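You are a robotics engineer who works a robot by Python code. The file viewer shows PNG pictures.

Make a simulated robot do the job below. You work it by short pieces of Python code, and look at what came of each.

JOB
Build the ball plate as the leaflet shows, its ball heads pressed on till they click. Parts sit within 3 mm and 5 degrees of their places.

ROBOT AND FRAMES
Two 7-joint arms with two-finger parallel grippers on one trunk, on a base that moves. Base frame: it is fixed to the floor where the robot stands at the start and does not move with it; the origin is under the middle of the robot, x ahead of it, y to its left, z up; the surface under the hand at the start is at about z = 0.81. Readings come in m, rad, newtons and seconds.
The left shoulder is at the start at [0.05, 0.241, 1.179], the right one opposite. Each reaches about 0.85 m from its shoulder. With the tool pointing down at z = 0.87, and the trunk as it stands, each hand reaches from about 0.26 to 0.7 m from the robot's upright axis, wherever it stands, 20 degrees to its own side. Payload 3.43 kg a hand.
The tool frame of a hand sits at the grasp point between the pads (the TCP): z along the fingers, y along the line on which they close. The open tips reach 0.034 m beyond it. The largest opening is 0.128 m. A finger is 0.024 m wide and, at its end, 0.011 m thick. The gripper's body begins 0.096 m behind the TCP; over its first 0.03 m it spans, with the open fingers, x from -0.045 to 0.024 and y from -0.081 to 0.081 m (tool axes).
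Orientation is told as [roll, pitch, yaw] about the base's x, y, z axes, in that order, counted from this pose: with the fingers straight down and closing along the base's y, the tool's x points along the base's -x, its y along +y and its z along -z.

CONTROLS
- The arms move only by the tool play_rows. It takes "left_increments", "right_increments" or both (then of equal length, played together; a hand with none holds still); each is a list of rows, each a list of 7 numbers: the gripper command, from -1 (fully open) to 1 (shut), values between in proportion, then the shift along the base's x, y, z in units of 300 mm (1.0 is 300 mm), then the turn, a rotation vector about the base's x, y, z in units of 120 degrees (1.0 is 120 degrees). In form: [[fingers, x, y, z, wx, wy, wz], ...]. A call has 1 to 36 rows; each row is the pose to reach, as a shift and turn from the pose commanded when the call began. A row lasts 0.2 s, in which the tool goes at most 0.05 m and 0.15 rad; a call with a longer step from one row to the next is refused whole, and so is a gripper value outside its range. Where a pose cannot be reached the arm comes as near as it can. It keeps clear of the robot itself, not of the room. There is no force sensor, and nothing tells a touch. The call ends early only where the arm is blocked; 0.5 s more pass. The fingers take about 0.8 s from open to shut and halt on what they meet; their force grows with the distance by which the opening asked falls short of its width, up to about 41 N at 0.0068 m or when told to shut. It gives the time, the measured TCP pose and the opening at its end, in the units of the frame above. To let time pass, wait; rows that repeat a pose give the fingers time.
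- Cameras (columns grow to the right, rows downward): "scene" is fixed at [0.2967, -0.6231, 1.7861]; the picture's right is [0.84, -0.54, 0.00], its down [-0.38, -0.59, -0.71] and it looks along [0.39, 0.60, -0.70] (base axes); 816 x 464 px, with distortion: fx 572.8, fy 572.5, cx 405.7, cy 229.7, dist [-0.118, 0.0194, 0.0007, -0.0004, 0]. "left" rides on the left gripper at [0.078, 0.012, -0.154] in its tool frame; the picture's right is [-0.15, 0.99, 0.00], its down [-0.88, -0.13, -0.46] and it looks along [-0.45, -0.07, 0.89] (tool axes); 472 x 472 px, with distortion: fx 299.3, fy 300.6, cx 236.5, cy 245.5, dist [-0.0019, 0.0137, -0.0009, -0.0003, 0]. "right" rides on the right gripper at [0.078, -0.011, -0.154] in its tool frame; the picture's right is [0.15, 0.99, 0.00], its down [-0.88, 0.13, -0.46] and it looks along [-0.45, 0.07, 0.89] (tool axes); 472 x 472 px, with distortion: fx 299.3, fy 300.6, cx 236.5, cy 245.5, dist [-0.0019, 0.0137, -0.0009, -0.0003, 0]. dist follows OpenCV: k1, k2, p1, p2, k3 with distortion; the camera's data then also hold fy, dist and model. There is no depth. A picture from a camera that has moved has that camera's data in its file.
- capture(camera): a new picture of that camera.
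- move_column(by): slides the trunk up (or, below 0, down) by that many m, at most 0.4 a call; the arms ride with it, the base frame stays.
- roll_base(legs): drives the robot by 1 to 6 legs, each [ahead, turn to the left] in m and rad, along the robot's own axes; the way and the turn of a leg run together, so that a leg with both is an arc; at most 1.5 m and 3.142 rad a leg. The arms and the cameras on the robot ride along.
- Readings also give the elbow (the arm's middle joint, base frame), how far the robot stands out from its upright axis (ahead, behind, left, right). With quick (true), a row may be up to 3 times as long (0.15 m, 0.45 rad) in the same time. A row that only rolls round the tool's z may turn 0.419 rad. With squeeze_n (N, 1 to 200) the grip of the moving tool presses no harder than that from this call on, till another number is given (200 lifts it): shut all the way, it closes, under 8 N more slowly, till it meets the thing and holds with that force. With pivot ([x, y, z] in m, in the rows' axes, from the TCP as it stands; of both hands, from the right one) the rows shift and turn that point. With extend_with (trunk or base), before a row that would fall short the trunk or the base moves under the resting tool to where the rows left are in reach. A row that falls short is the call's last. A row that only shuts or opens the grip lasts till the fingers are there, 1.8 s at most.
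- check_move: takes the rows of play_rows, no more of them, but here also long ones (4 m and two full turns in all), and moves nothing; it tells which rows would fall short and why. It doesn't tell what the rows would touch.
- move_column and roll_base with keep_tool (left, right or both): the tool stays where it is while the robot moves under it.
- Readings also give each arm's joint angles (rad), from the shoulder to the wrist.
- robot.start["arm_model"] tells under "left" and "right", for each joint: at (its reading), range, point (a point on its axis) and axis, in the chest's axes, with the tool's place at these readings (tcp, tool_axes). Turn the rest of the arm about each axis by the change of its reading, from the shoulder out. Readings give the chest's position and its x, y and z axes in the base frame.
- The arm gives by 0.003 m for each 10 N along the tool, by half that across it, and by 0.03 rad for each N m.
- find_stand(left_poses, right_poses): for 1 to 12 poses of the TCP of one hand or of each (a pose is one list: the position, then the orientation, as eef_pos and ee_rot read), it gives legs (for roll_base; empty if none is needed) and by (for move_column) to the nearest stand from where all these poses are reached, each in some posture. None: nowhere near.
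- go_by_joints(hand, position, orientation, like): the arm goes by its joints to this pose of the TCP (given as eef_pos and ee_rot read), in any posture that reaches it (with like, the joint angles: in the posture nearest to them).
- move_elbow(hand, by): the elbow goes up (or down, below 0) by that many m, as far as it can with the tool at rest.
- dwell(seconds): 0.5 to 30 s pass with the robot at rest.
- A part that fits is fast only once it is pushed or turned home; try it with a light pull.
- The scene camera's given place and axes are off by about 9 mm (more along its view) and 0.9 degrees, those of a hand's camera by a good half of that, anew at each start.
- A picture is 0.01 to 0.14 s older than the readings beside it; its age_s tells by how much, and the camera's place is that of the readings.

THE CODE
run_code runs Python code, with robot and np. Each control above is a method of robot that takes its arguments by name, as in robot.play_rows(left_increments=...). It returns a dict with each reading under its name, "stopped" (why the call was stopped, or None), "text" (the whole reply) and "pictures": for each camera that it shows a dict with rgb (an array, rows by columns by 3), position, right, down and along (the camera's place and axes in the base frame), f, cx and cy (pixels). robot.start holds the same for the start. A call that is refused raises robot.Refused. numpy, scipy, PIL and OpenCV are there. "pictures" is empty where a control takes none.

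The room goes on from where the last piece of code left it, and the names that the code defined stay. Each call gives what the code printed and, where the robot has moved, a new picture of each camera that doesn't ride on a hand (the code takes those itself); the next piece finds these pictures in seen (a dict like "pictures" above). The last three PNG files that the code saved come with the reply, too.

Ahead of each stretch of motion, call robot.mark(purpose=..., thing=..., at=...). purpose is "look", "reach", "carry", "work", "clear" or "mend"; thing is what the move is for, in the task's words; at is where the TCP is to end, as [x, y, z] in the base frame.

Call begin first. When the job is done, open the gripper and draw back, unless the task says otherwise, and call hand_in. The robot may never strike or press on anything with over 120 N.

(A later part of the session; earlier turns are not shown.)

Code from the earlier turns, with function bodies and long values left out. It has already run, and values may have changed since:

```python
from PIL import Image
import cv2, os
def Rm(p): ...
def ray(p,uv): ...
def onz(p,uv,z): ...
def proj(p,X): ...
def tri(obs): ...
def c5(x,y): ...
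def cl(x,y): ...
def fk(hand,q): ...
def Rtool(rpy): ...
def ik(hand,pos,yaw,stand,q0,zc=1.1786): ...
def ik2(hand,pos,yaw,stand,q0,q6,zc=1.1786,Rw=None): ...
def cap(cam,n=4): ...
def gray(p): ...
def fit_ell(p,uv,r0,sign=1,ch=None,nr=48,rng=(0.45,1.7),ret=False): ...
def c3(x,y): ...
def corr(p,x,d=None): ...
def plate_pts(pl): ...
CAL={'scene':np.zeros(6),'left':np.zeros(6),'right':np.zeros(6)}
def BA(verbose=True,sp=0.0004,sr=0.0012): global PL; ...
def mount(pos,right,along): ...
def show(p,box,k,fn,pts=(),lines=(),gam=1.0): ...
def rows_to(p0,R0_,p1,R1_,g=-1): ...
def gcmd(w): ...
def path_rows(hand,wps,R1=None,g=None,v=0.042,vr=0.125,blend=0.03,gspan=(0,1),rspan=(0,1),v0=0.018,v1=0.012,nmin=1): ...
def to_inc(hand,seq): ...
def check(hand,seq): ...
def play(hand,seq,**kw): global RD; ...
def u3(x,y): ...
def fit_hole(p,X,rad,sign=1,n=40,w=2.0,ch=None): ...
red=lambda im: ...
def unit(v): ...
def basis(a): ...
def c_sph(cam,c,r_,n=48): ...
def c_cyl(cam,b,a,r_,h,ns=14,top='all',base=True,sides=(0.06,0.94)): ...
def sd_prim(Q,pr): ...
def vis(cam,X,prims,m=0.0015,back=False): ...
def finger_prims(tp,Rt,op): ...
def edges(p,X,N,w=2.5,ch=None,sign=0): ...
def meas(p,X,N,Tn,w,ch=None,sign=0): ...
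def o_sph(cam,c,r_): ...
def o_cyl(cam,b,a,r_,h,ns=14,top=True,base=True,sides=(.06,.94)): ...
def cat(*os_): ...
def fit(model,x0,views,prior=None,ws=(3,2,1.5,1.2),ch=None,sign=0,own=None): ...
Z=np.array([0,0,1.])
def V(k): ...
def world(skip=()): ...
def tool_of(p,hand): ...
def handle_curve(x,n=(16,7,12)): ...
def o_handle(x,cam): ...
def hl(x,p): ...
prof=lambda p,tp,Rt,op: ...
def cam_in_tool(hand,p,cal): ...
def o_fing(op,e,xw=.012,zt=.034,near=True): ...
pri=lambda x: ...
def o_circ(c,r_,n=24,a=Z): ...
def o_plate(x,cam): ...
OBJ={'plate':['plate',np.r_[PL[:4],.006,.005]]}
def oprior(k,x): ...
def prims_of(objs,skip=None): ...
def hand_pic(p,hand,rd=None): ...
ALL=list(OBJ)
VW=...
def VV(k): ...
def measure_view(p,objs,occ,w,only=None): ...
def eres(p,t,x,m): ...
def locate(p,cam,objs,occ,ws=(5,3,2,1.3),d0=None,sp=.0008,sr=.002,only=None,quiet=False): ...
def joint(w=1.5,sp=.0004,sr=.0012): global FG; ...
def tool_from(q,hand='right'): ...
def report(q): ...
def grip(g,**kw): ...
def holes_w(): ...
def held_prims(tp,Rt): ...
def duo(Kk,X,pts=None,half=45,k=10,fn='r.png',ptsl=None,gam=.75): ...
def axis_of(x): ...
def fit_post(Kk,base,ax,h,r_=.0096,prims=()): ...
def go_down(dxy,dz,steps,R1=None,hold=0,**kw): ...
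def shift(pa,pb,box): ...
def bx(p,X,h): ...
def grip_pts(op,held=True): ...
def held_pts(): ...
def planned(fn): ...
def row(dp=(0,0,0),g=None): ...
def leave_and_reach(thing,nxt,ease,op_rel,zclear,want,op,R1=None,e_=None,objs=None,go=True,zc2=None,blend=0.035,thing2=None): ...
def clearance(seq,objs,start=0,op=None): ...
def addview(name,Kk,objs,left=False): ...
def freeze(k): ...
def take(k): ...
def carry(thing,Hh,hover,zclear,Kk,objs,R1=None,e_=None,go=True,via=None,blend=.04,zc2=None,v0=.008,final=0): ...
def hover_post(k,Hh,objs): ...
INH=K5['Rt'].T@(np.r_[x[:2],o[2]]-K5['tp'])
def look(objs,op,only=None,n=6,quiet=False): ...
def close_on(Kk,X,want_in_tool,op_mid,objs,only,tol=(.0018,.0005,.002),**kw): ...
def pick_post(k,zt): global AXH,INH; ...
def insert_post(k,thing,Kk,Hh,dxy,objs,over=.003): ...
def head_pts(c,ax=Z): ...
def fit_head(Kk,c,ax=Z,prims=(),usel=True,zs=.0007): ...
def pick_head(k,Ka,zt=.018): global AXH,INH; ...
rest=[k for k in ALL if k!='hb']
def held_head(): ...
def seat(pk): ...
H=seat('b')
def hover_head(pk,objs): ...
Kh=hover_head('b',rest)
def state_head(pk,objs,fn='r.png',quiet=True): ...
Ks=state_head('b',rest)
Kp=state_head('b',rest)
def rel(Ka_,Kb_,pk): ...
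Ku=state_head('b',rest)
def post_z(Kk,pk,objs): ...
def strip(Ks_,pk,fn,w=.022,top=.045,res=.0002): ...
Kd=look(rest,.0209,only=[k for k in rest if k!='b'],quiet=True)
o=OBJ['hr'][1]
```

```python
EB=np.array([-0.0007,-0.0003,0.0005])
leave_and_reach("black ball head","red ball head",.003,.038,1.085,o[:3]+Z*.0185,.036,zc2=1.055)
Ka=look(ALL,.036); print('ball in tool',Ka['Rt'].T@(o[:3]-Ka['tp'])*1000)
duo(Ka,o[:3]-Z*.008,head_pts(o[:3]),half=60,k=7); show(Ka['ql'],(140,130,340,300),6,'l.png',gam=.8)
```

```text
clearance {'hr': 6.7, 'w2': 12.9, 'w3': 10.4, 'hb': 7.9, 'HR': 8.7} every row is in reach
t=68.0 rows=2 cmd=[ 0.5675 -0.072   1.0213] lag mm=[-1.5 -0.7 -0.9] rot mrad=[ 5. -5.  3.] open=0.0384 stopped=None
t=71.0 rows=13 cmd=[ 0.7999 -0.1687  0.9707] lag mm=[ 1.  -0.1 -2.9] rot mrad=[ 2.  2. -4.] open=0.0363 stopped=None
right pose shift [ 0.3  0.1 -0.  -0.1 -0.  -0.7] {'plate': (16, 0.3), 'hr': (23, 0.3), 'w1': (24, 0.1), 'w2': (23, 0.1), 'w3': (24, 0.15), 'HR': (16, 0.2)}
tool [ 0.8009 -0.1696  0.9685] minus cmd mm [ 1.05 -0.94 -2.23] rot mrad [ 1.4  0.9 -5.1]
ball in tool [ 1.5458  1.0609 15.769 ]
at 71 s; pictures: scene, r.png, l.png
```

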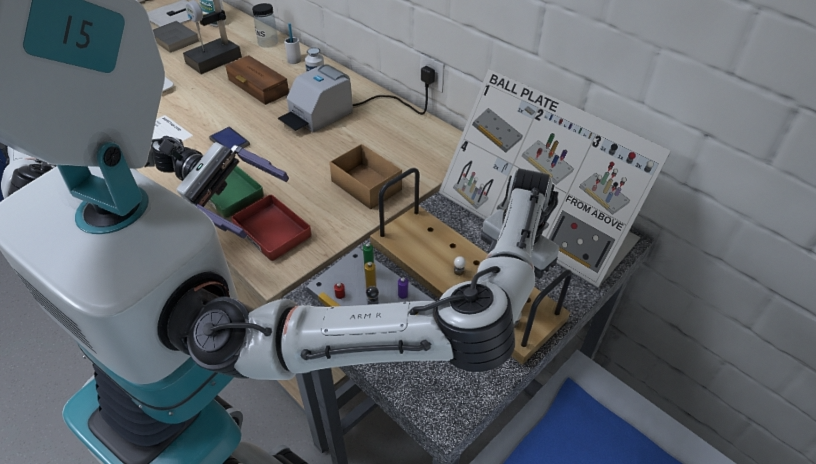

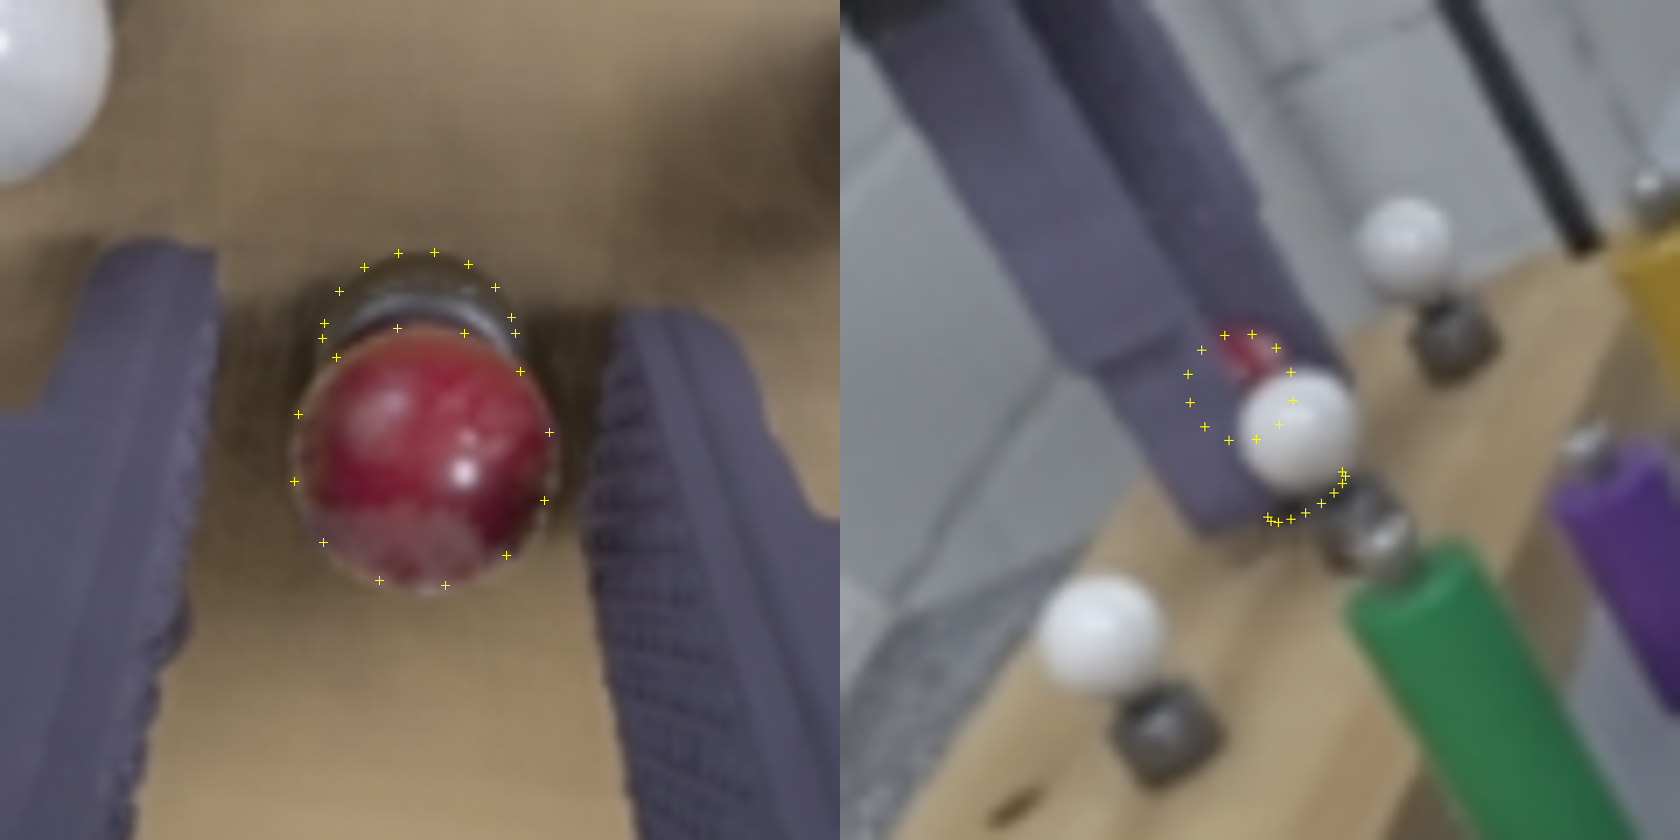

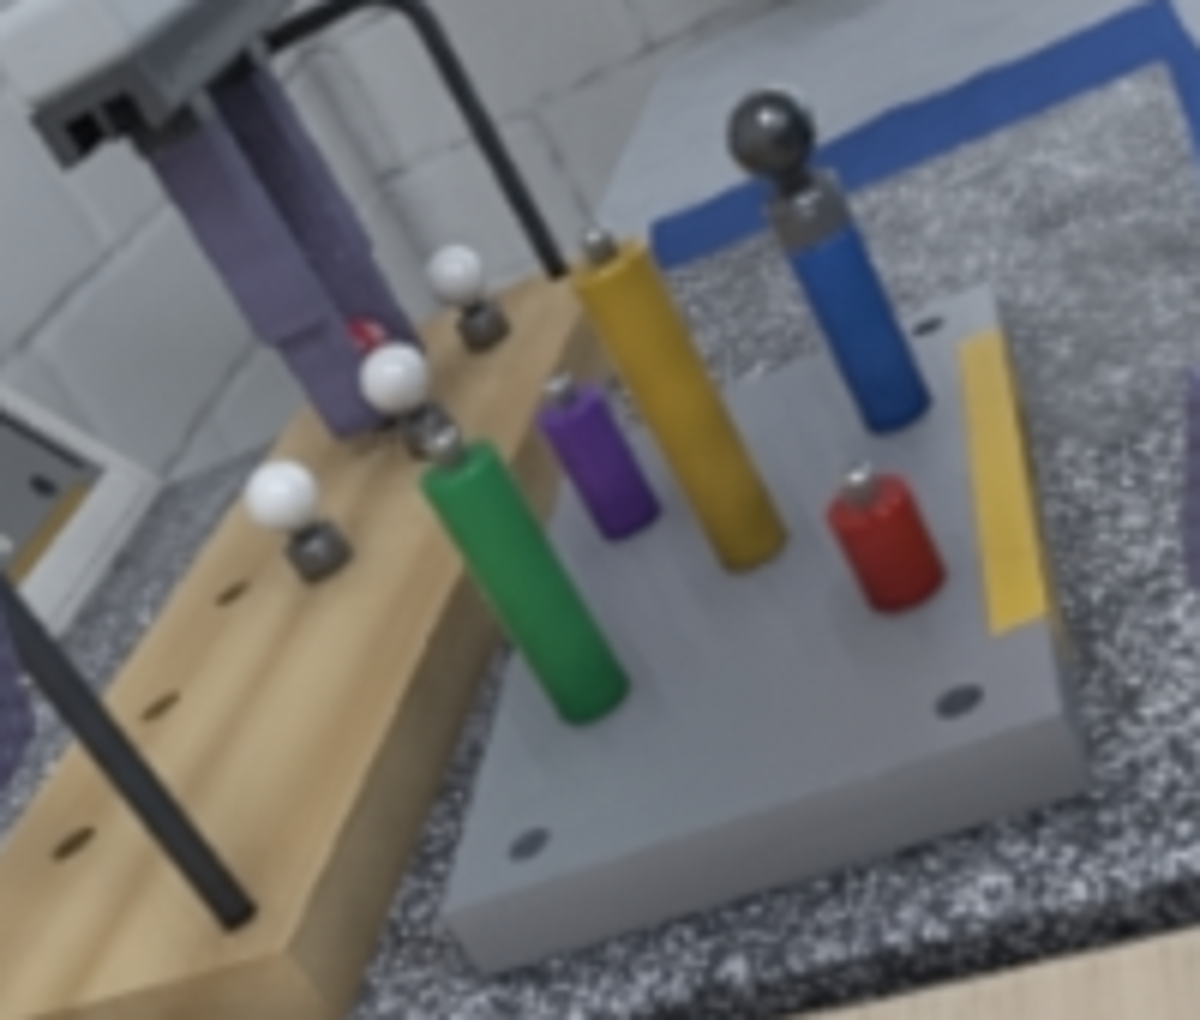

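```python
ZH=0.9533
def refit_head(k,Kk):
    o=OBJ[k][1]; x,info=fit_head(Kk,np.r_[o[:2],ZH],prims=prims_of([j for j in ALL if j!=k]),zs=.0001,usel=False); print('refit',((x[:3]-o[:3])*1000).round(2),x[3:],info); o[:3]=x[:3]; o[3]=.0113
refit_head('hr',Ka)
Kb=pick_head('hr',Ka)
```

```text
refit [-0.51 -0.03  0.6 ] [-0.0275 -0.0115  0.0113  0.01  ] [(64, 0.25)]
off [ 2.06  1.03 -2.83]
t=71.7 rows=1 cmd=[ 0.7977 -0.1682  0.9735] lag mm=[ 0.1 -1.  -1.4] rot mrad=[ 2.  2. -4.] open=0.029 stopped=None
tool [ 0.798  -0.1687  0.9719] minus cmd mm [ 0.33 -0.53 -1.66] rot mrad [ 1.9  0.5 -5.2]
off [-0.6  -0.45  0.57]
t=72.3 rows=1 cmd=[ 0.7977 -0.1682  0.9735] lag mm=[ 0.1 -0.9 -1.4] rot mrad=[2. 3. 2.] open=0.021 stopped=None
right pose shift [ 0.   0.7 -0.4 -0.3 -1.4  0.4] {'plate': (16, 0.2), 'w1': (24, 0.09), 'w2': (23, 0.11), 'w3': (24, 0.11), 'HR': (19, 0.29)}
tool [ 0.798  -0.1686  0.9717] minus cmd mm [ 0.38 -0.44 -1.86] rot mrad [2.1 0.8 3.7]
seen-known [ 0.03  0.5  -0.02] [-0.0101  0.0087  0.0112  0.0096] [(42, 0.15), (11, 0.13)]
in hand [-0.6733  0.0364 18.3705] [ 0.0092  0.0073 -0.9999]
at 72 s; pictures: scene, r.png
```

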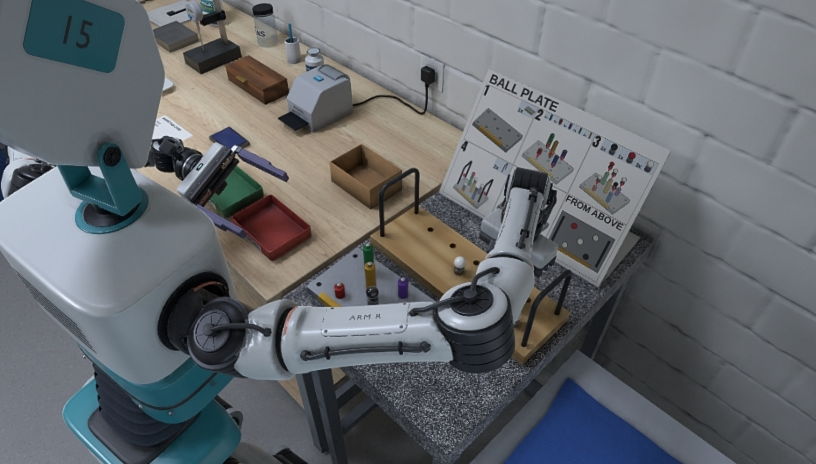

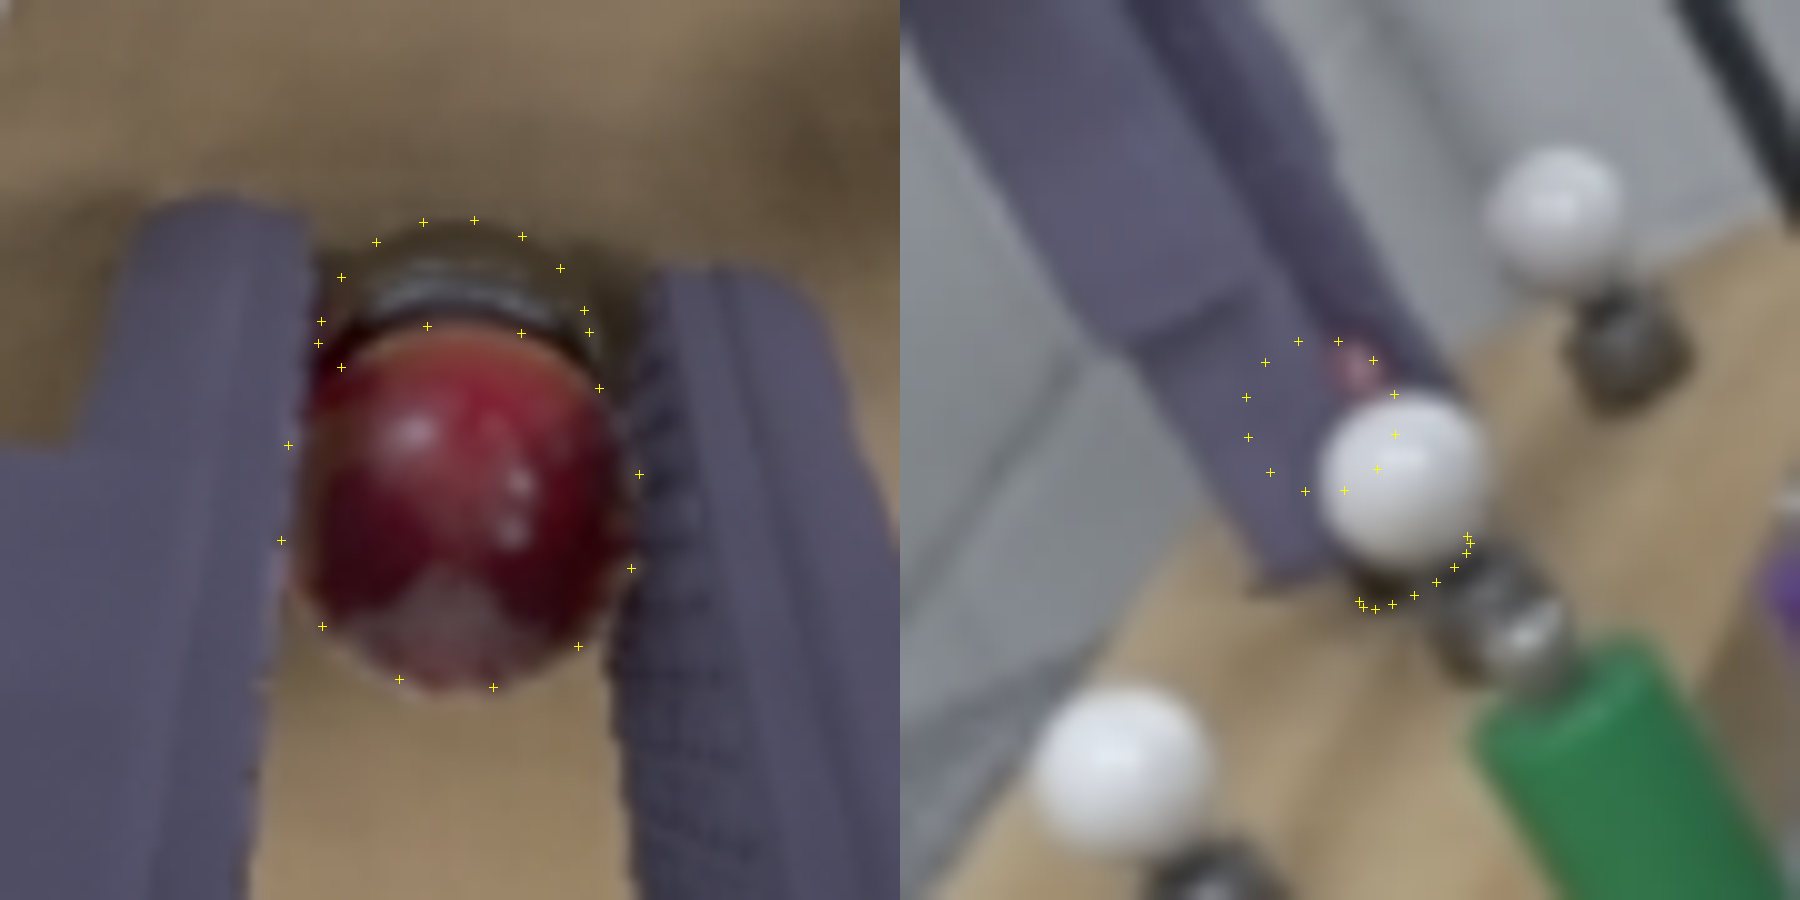

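```python
OBJ['b'][1][:2]+=[0.00003,-0.00044]
xb,info,_=fit(lambda x,cam:o_sph(cam,x[:3],x[3]),OBJ['hb'][1],[(Ka['ql'],[]),(corr(cap('scene',6),CAL['scene']),[])],prior=lambda x:(x-OBJ['hb'][1])/[.0005,.0005,.003,.0005]); print('black ball vs seat',(xb[:3]-seat('b'))*1000,info); OBJ['hb'][1]=xb
rest=[k for k in ALL if k!='hr']; HELD=held_head()
H=seat('g'); EP=np.array([-0.0002,-0.0002,0.0003])
carry("red ball head",H,.017,1.072,Kb,rest)
Kh=hover_head('g',rest)
```

```text
black ball vs seat [0.2441 1.0883 0.7907] [(44, 0.15), (48, 0.29)]
clearance {'g': 8.6, 'w2': 16.2, 'w3': 14.1, 'HR': 13.7} every row is in reach
t=75.6 rows=14 cmd=[0.6178 0.0369 1.0538] lag mm=[-1.9  1.  -0.2] rot mrad=[2. 3. 2.] open=0.021 stopped=None
right pose shift [-0.3 -0.8 -0.3 -0.3 -0.9  0.3] {'plate': (55, 0.03), 'b': (26, 0.19), 'p': (47, 0.19), 'y': (46, 0.31), 'r': (50, 0.09), 'g': (29, 0.27), 'w1': (10, 0.2), 'w2': (24, 0.09), 'hb': (19, 0.4)}
tool [0.6166 0.0361 1.0531] minus cmd mm [-1.26 -0.79 -0.69] rot mrad [1.9 0.5 3.1]
by grip: ball-seat [-1.05 -0.59 16.01] socket-top [-0.76 -0.84 16.01]
seen: ball-seat [-0.62 -0.76 15.78] socket-top [-0.69 -0.62 15.78] [ 0.0022 -0.0053  0.0114  0.0097] [(41, 0.1), (24, 0.19)]
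at 76 s; pictures: scene, r.png
```

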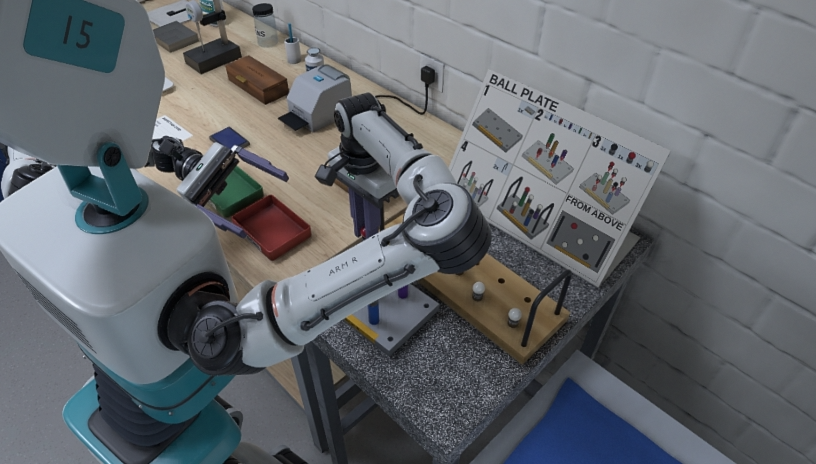

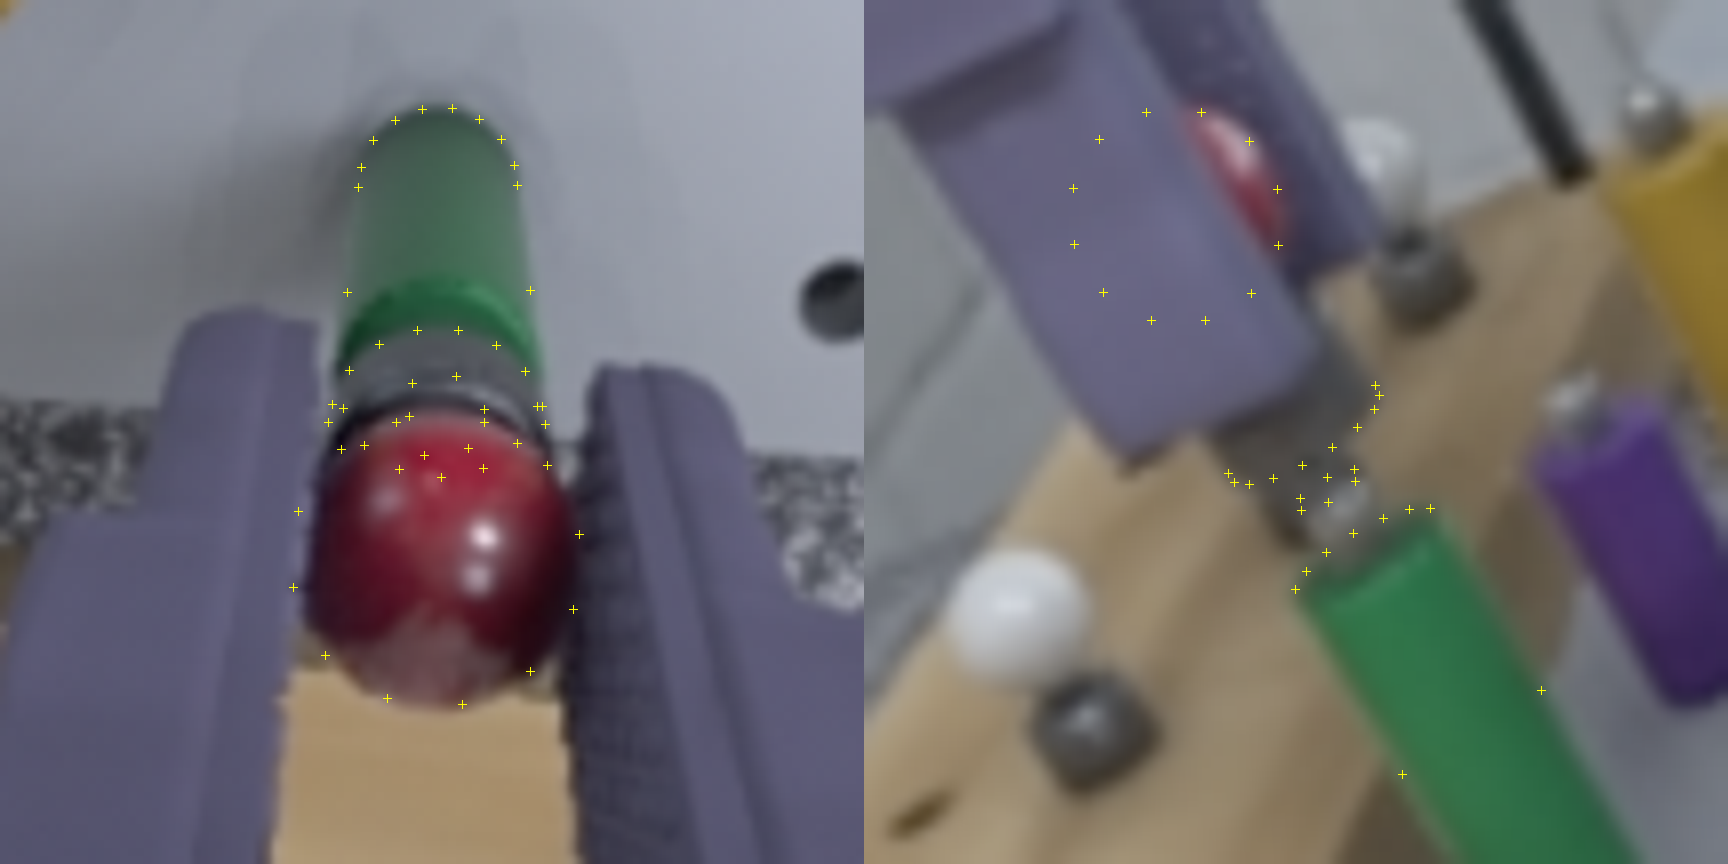

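```python
def set_head(pk,thing,Kh,objs,dxy,press=.0095):
    S=seat(pk); at=list(map(float,S+Z*INH[2])); gap=Kh['c'][2]-S[2]
    robot.mark(purpose="carry",thing=thing,at=at)
    go_down(dxy,gap+.0015,[2,3.5,4,4,3])
    Ks=state_head(pk,objs,fn='r.png'); f0=post_z(Ks,pk,objs); print('  foot',f0)
    if Ks['c'][2]-S[2]>.002: print('NOT ON THE STUD'); return Ks,None,None
    robot.mark(purpose="work",thing=thing,at=at)
    go_down([0,0],press+max(0,.003-Ks['e'][2]),[1,1,1],hold=1); zp=RD['right_eef_pos'][2]
    Kp=look(objs,RD['right_opening'],only=[k for k in objs if k!=pk],quiet=True,n=3); print('  press: ball-seat',((Kp['tp']+Kp['Rt']@INH-S)*1000).round(2),'force',round((Kp['e'][2]-.0005)/.0003))
    go_down([0,0],-(Kp['e'][2]+.0035),[3,2,1.5])
    Ku=state_head(pk,objs,fn='l.png'); f1=post_z(Ku,pk,objs); print('  foot',f1,' hand rose',round((Ku['tp'][2]-Ks['tp'][2])*1000,2),'foot rose',round(f1[0][2]-f0[0][2],2))
    strip([Kh,Ks,Kp,Ku],pk,'z.png'); return Ks,Kp,Ku
Ks,Kp,Ku=set_head('g',"red ball head",Kh,rest,[.0007,.0007])
```

```text
t=76.8 rows=5 cmd=[0.6185 0.0376 1.0363] lag mm=[-0.1 -2.2  6.3] rot mrad=[ 4. -0.  3.] open=0.021 stopped=None
tool [0.6184 0.037  1.0424] minus cmd mm [-0.08 -0.62  6.06] rot mrad [ 3.5 -2.5  4.3]
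  by grip: ball-seat [0.88 0.31 5.26]  force ~ 19 N
  seen: ball-seat [1.3  0.08 5.03] [ 0.0107 -0.008 ] [(41, 0.14), (30, 0.28)]
  foot (array([-0.08,  0.16,  0.15]), array([0.017, 0.007]), [(30, 0.11), (39, 0.11)])
NOT ON THE STUD
at 77 s; pictures: scene, r.png
```

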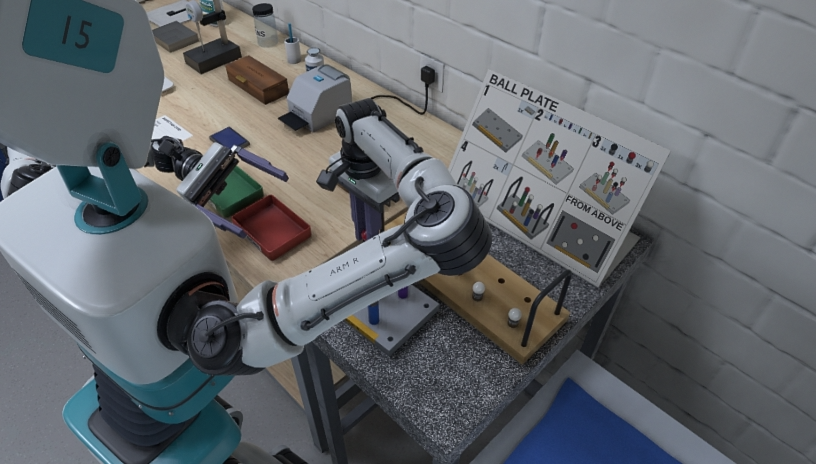

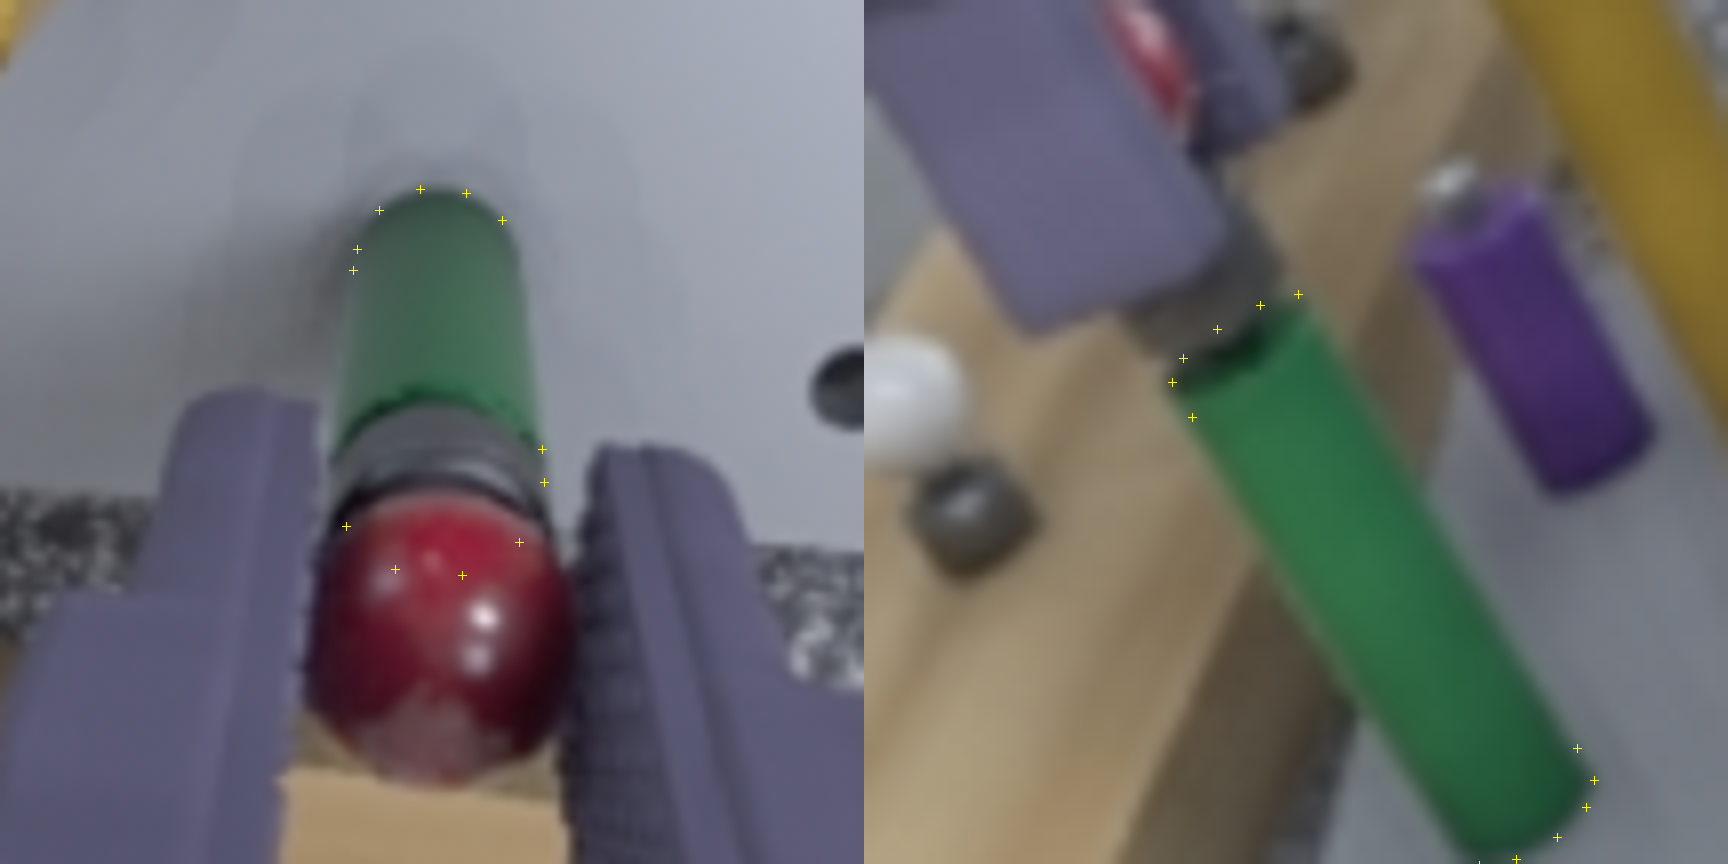

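```python
strip([Kh,Ks],'g','z.png',w=.03)
show(Ks['q'],(200,165,280,265),14,'r.png',gam=.7)
# stud size from the close view of the blue post on the board
q5=VV('r5'); ob=OBJ['b0'][1]; top=ob[:3]+Z*ob[3]
qL=VV('l15')
for k in 'ygr':
    o=OBJ[k][1]; t_=o[:3]+Z*o[3]
    x,info,_=fit(lambda x,cam:o_cyl(cam,t_,Z,x[0],x[1],ns=4,base=False,sides=(.3,.7)),[.0038,.007],[(qL,[])],ws=(2,1.5)); print(k,'stud r,h',x,info)
c,el,pts=fit_ell(q5,(130+653/6,100+867/6),7,sign=-1,ch=lambda im:im[...,0],ret=True)
for h in (.006,.007,.008,.009): W=onz(q5,pts,top[2]+h); print(h,(onz(q5,c,top[2]+h)[0]-top)*1000,2000*np.linalg.norm(W-W.mean(0),axis=1).mean())
```

```text
y stud r,h [0.0037 0.0061] [(16, 0.06)]
g stud r,h [0.004  0.0072] [(23, 0.18)]
r stud r,h [0.004  0.0056] [(13, 0.21)]
0.006 [0.771  0.3195 6.    ] 8.118180987795686
0.007 [0.2942 0.1261 7.    ] 8.061447617797702
0.008 [-0.1825 -0.0674  8.    ] 8.004714247799711
0.009 [-0.6593 -0.2608  9.    ] 7.947980877801713
at 77 s; pictures: z.png, r.png
```

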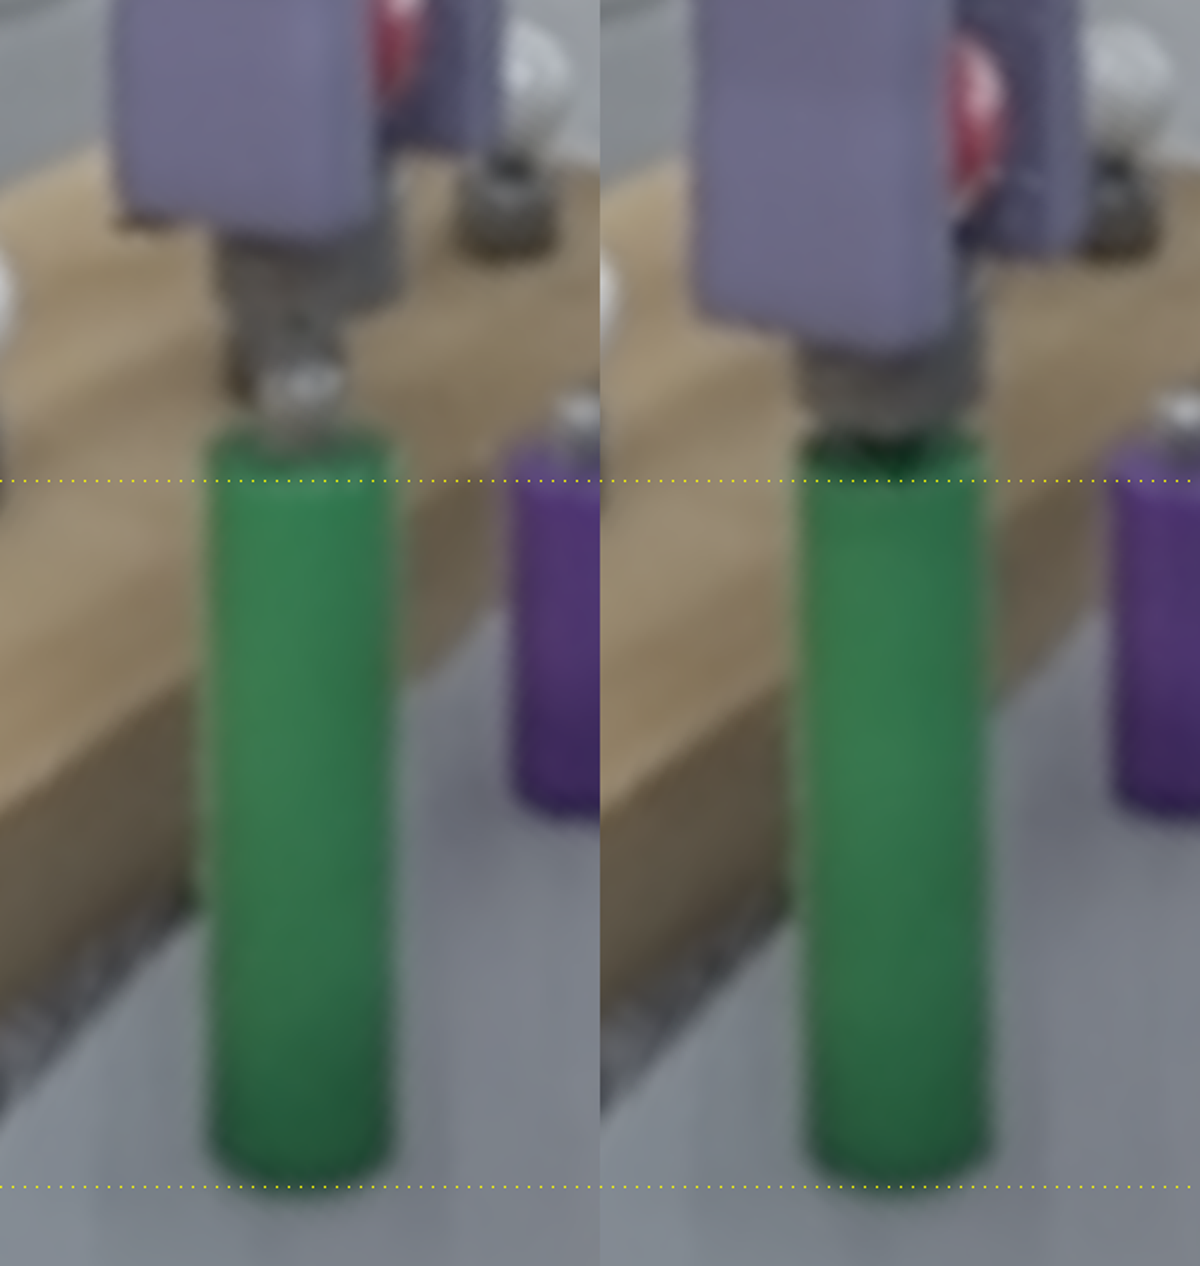

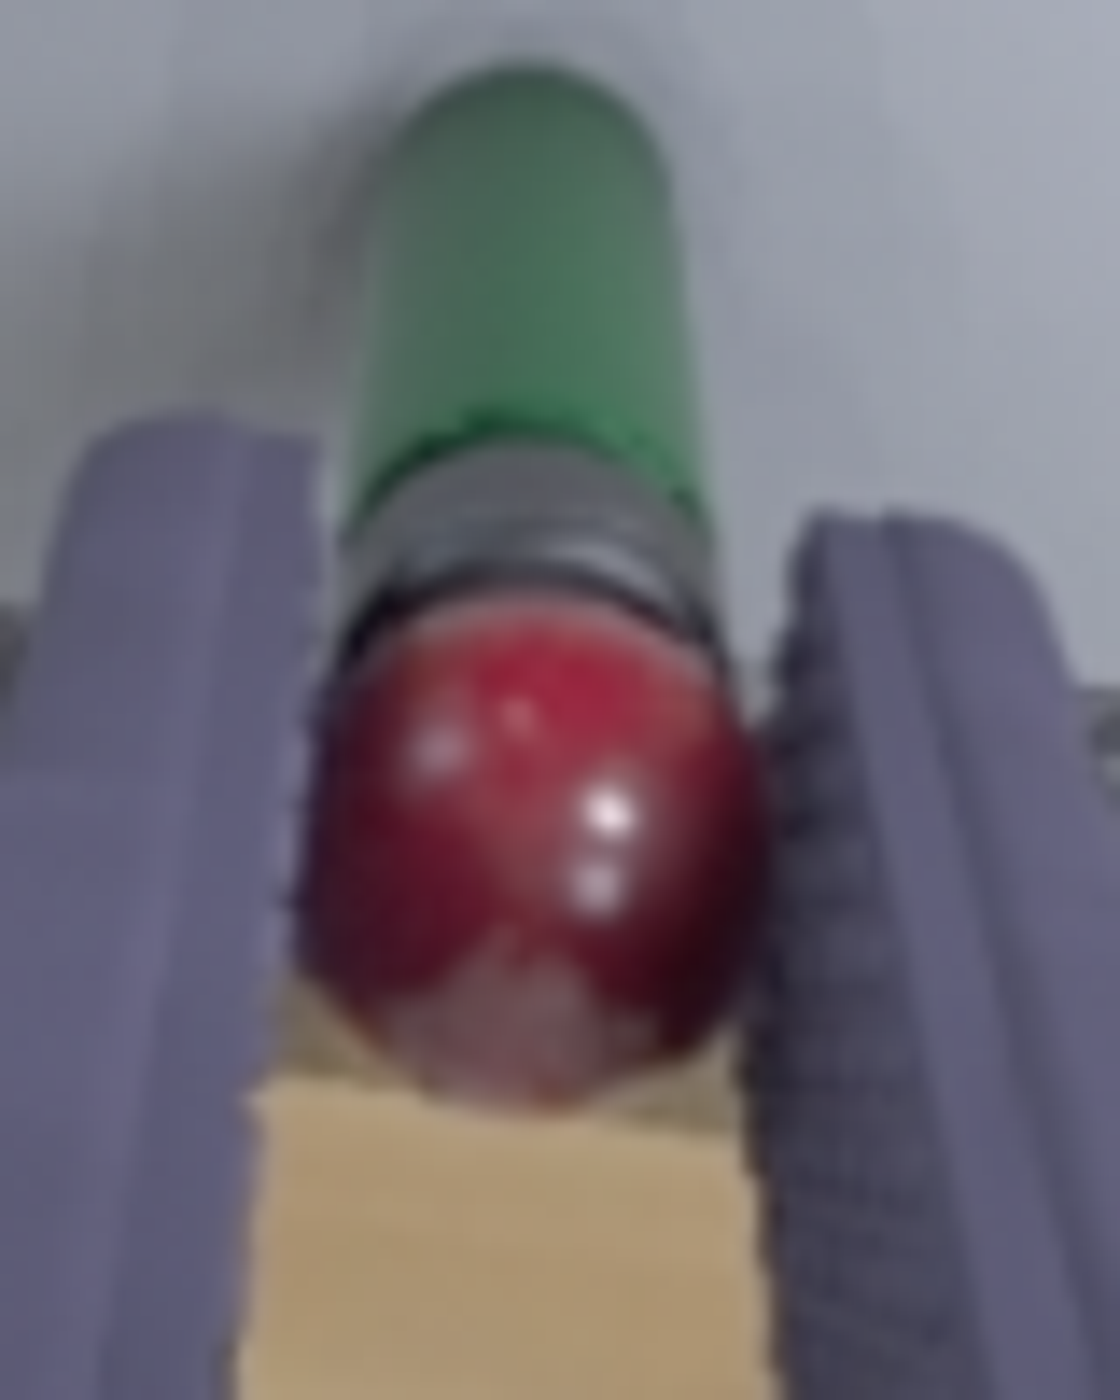

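```python
S=seat('g'); robot.mark(purpose="work",thing="red ball head",at=list(map(float,S+Z*INH[2])))
go_down([-.0008,-.0002],.009,[1,1,1],hold=1)
Kp=state_head('g',rest); f0=post_z(Kp,'g',rest); print(f0)
strip([Kh,Ks,Kp],'g','z.png',w=.03)
```

```text
t=77.6 rows=4 cmd=[0.6177 0.0374 1.0273] lag mm=[ 1.1  0.9 10.7] rot mrad=[ 3. -9.  3.] open=0.021 stopped=None
tool [0.6168 0.0371 1.0379] minus cmd mm [-0.89 -0.33 10.57] rot mrad [  4.5 -11.8   3.6]
  by grip: ball-seat [-0.56  0.42  0.77]  force ~ 34 N
  seen: ball-seat [-0.55  0.23  0.88] [-0.0255 -0.0114] [(41, 0.18), (27, 0.21)]
(array([-0.09,  0.07,  0.08]), array([0.006, 0.014]), [(28, 0.11), (39, 0.11)])
at 78 s; pictures: scene, r.png, z.png
```

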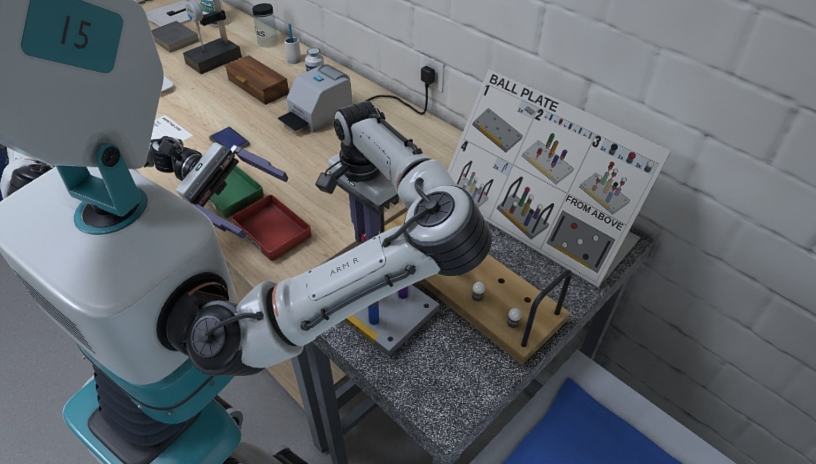

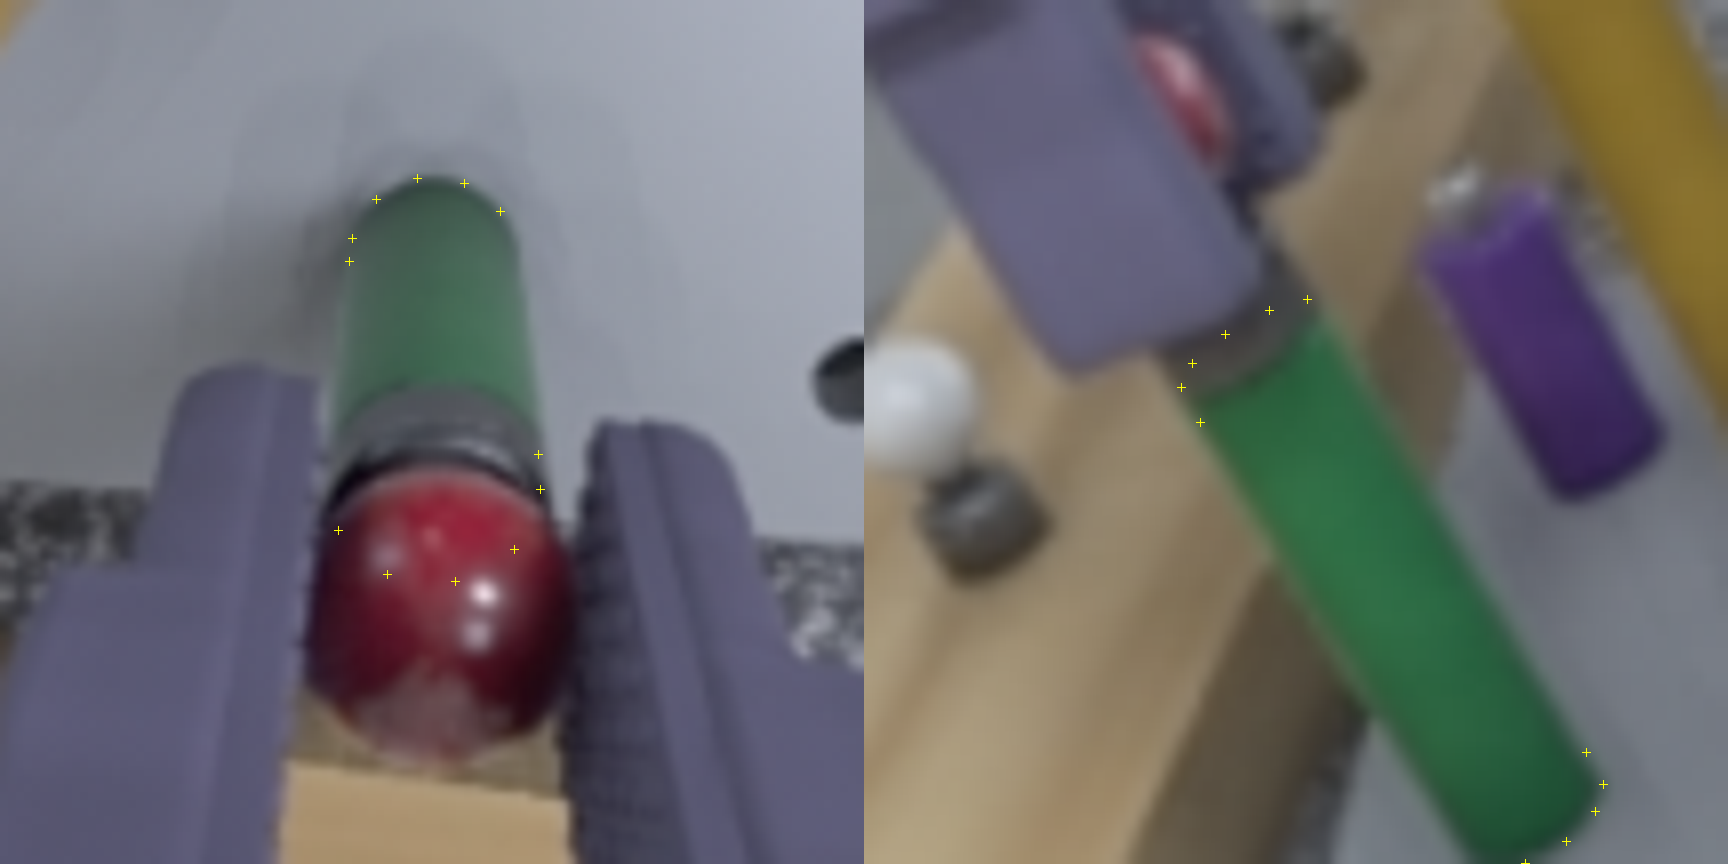

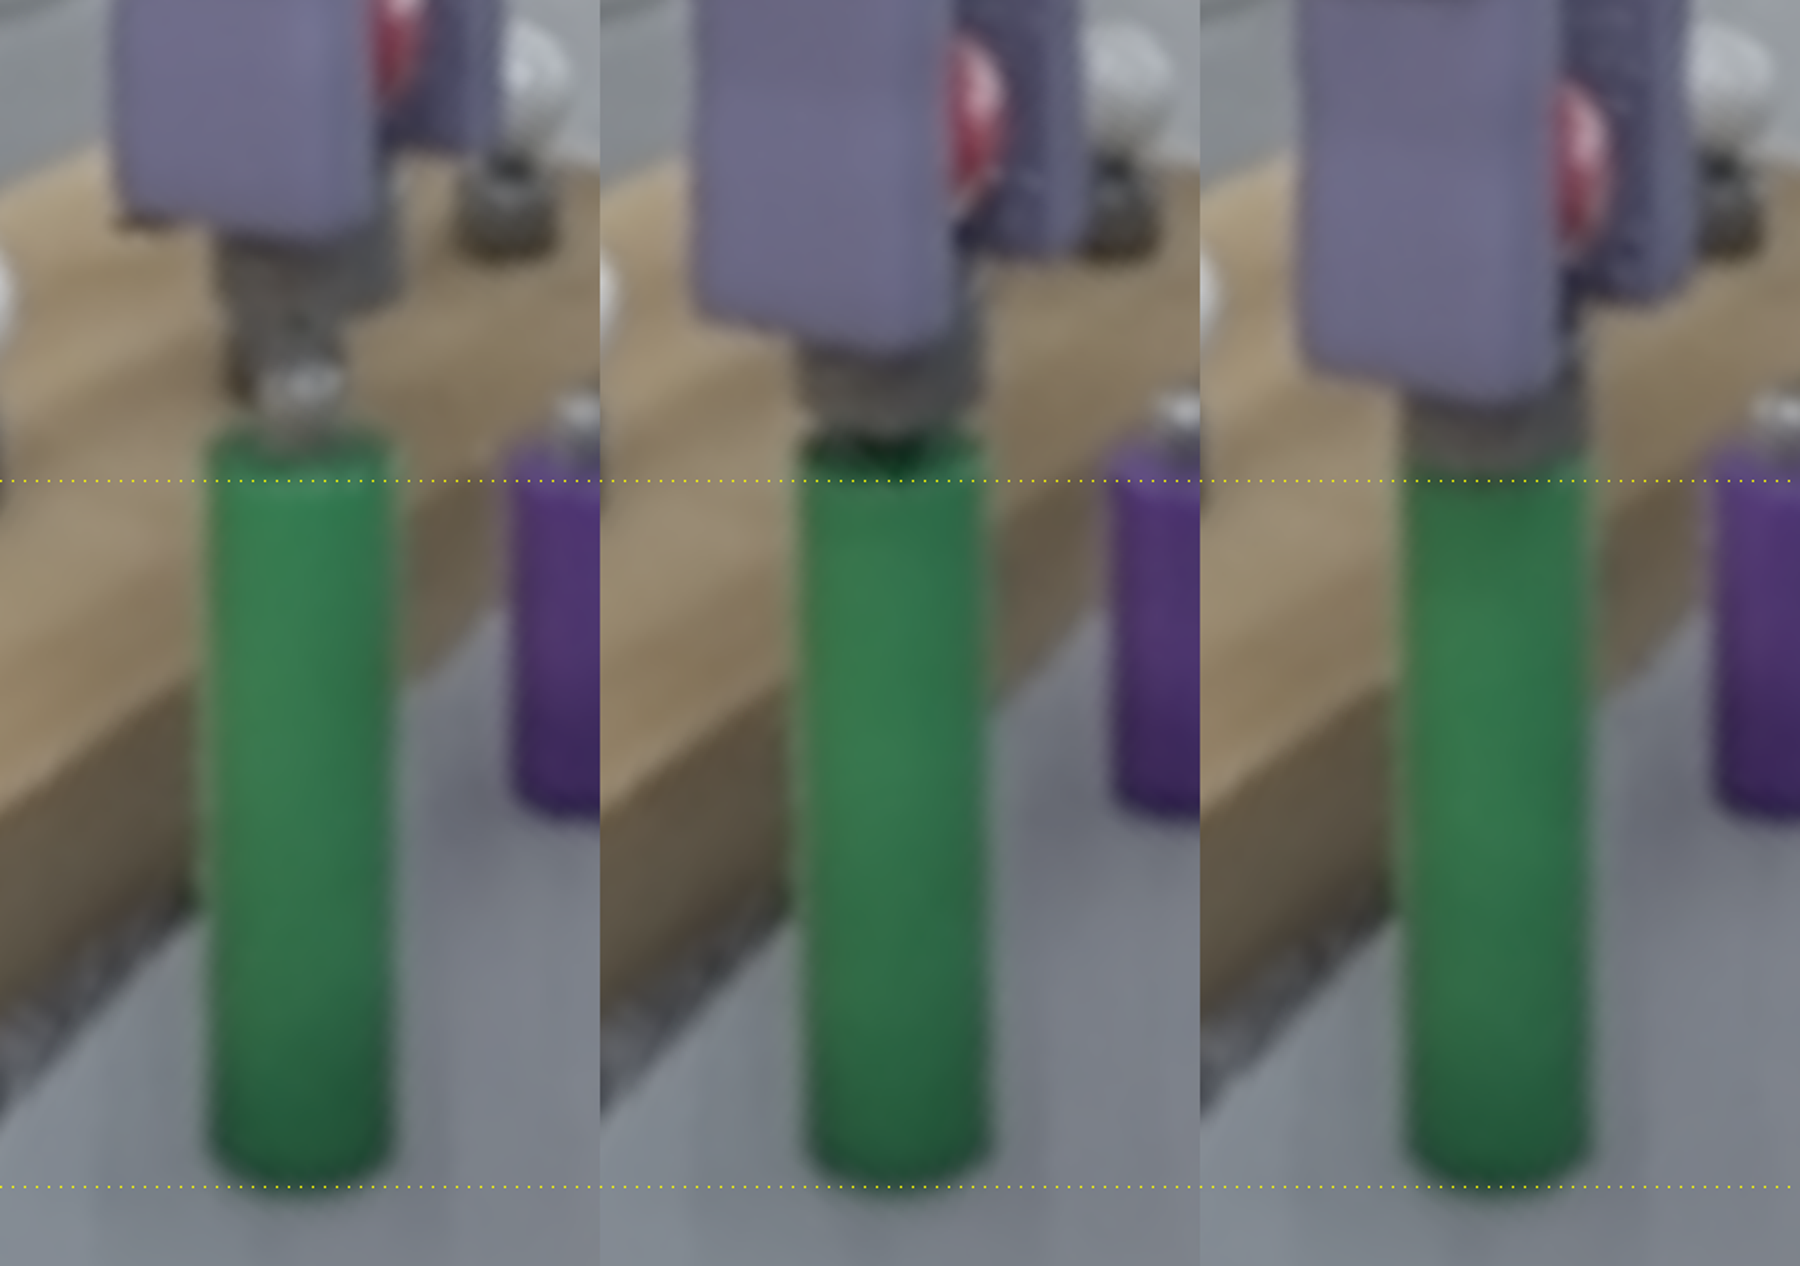

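```python
def pull_and_set(pk,thing,Kp,objs,pre=(),up=.004):
    S=seat(pk); at=S+Z*INH[2]; f0=post_z(Kp,pk,objs)
    robot.mark(purpose="work",thing=thing,at=list(map(float,at+Z*.003)))
    go_down([0,0],-(Kp['e'][2]+up),[3,2,1.5])
    Ku=look(objs,RD['right_opening'],only=[k for k in objs if k!=pk],quiet=True); f1=post_z(Ku,pk,objs)
    dh=(Ku['tp'][2]-Kp['tp'][2])*1000; df=f1[0][2]-f0[0][2]; print(f'  PULL: hand rose {dh:.2f} mm, foot rose {df:.2f} mm',f1)
    if not(df>1.2 and df>dh-1.3): strip(list(pre)+[Kp,Ku],pk,'z.png'); print('CHECK'); return Ku
    robot.mark(purpose="work",thing=thing,at=list(map(float,at)))
    go_down([0,0],up+.0025,[3,2.5])
    Kd=look(objs,RD['right_opening'],only=[k for k in objs if k!=pk],quiet=True); f2=post_z(Kd,pk,objs); print('  down: foot',f2,'ball-seat',((Kd['tp']+Kd['Rt']@INH-S)*1000).round(2))
    OBJ[pk][1][:2]+=f2[0][:2]/1000
    strip(list(pre)+[Kp,Ku,Kd],pk,'z.png'); return Kd
Kd=pull_and_set('g',"red ball head",Kp,rest)
```

```text
t=78.8 rows=3 cmd=[0.6177 0.0374 1.0419] lag mm=[ 1.9 -0.8  0.4] rot mrad=[5. 1. 3.] open=0.021 stopped=None
tool [0.6191 0.0367 1.0425] minus cmd mm [ 1.34 -0.76  0.56] rot mrad [4.1 1.4 3.4]
  PULL: hand rose 4.56 mm, foot rose 1.36 mm (array([0.88, 0.19, 1.44]), array([0.009, 0.003]), [(30, 0.16), (33, 0.2)])
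CHECK
at 79 s; pictures: scene, z.png
```

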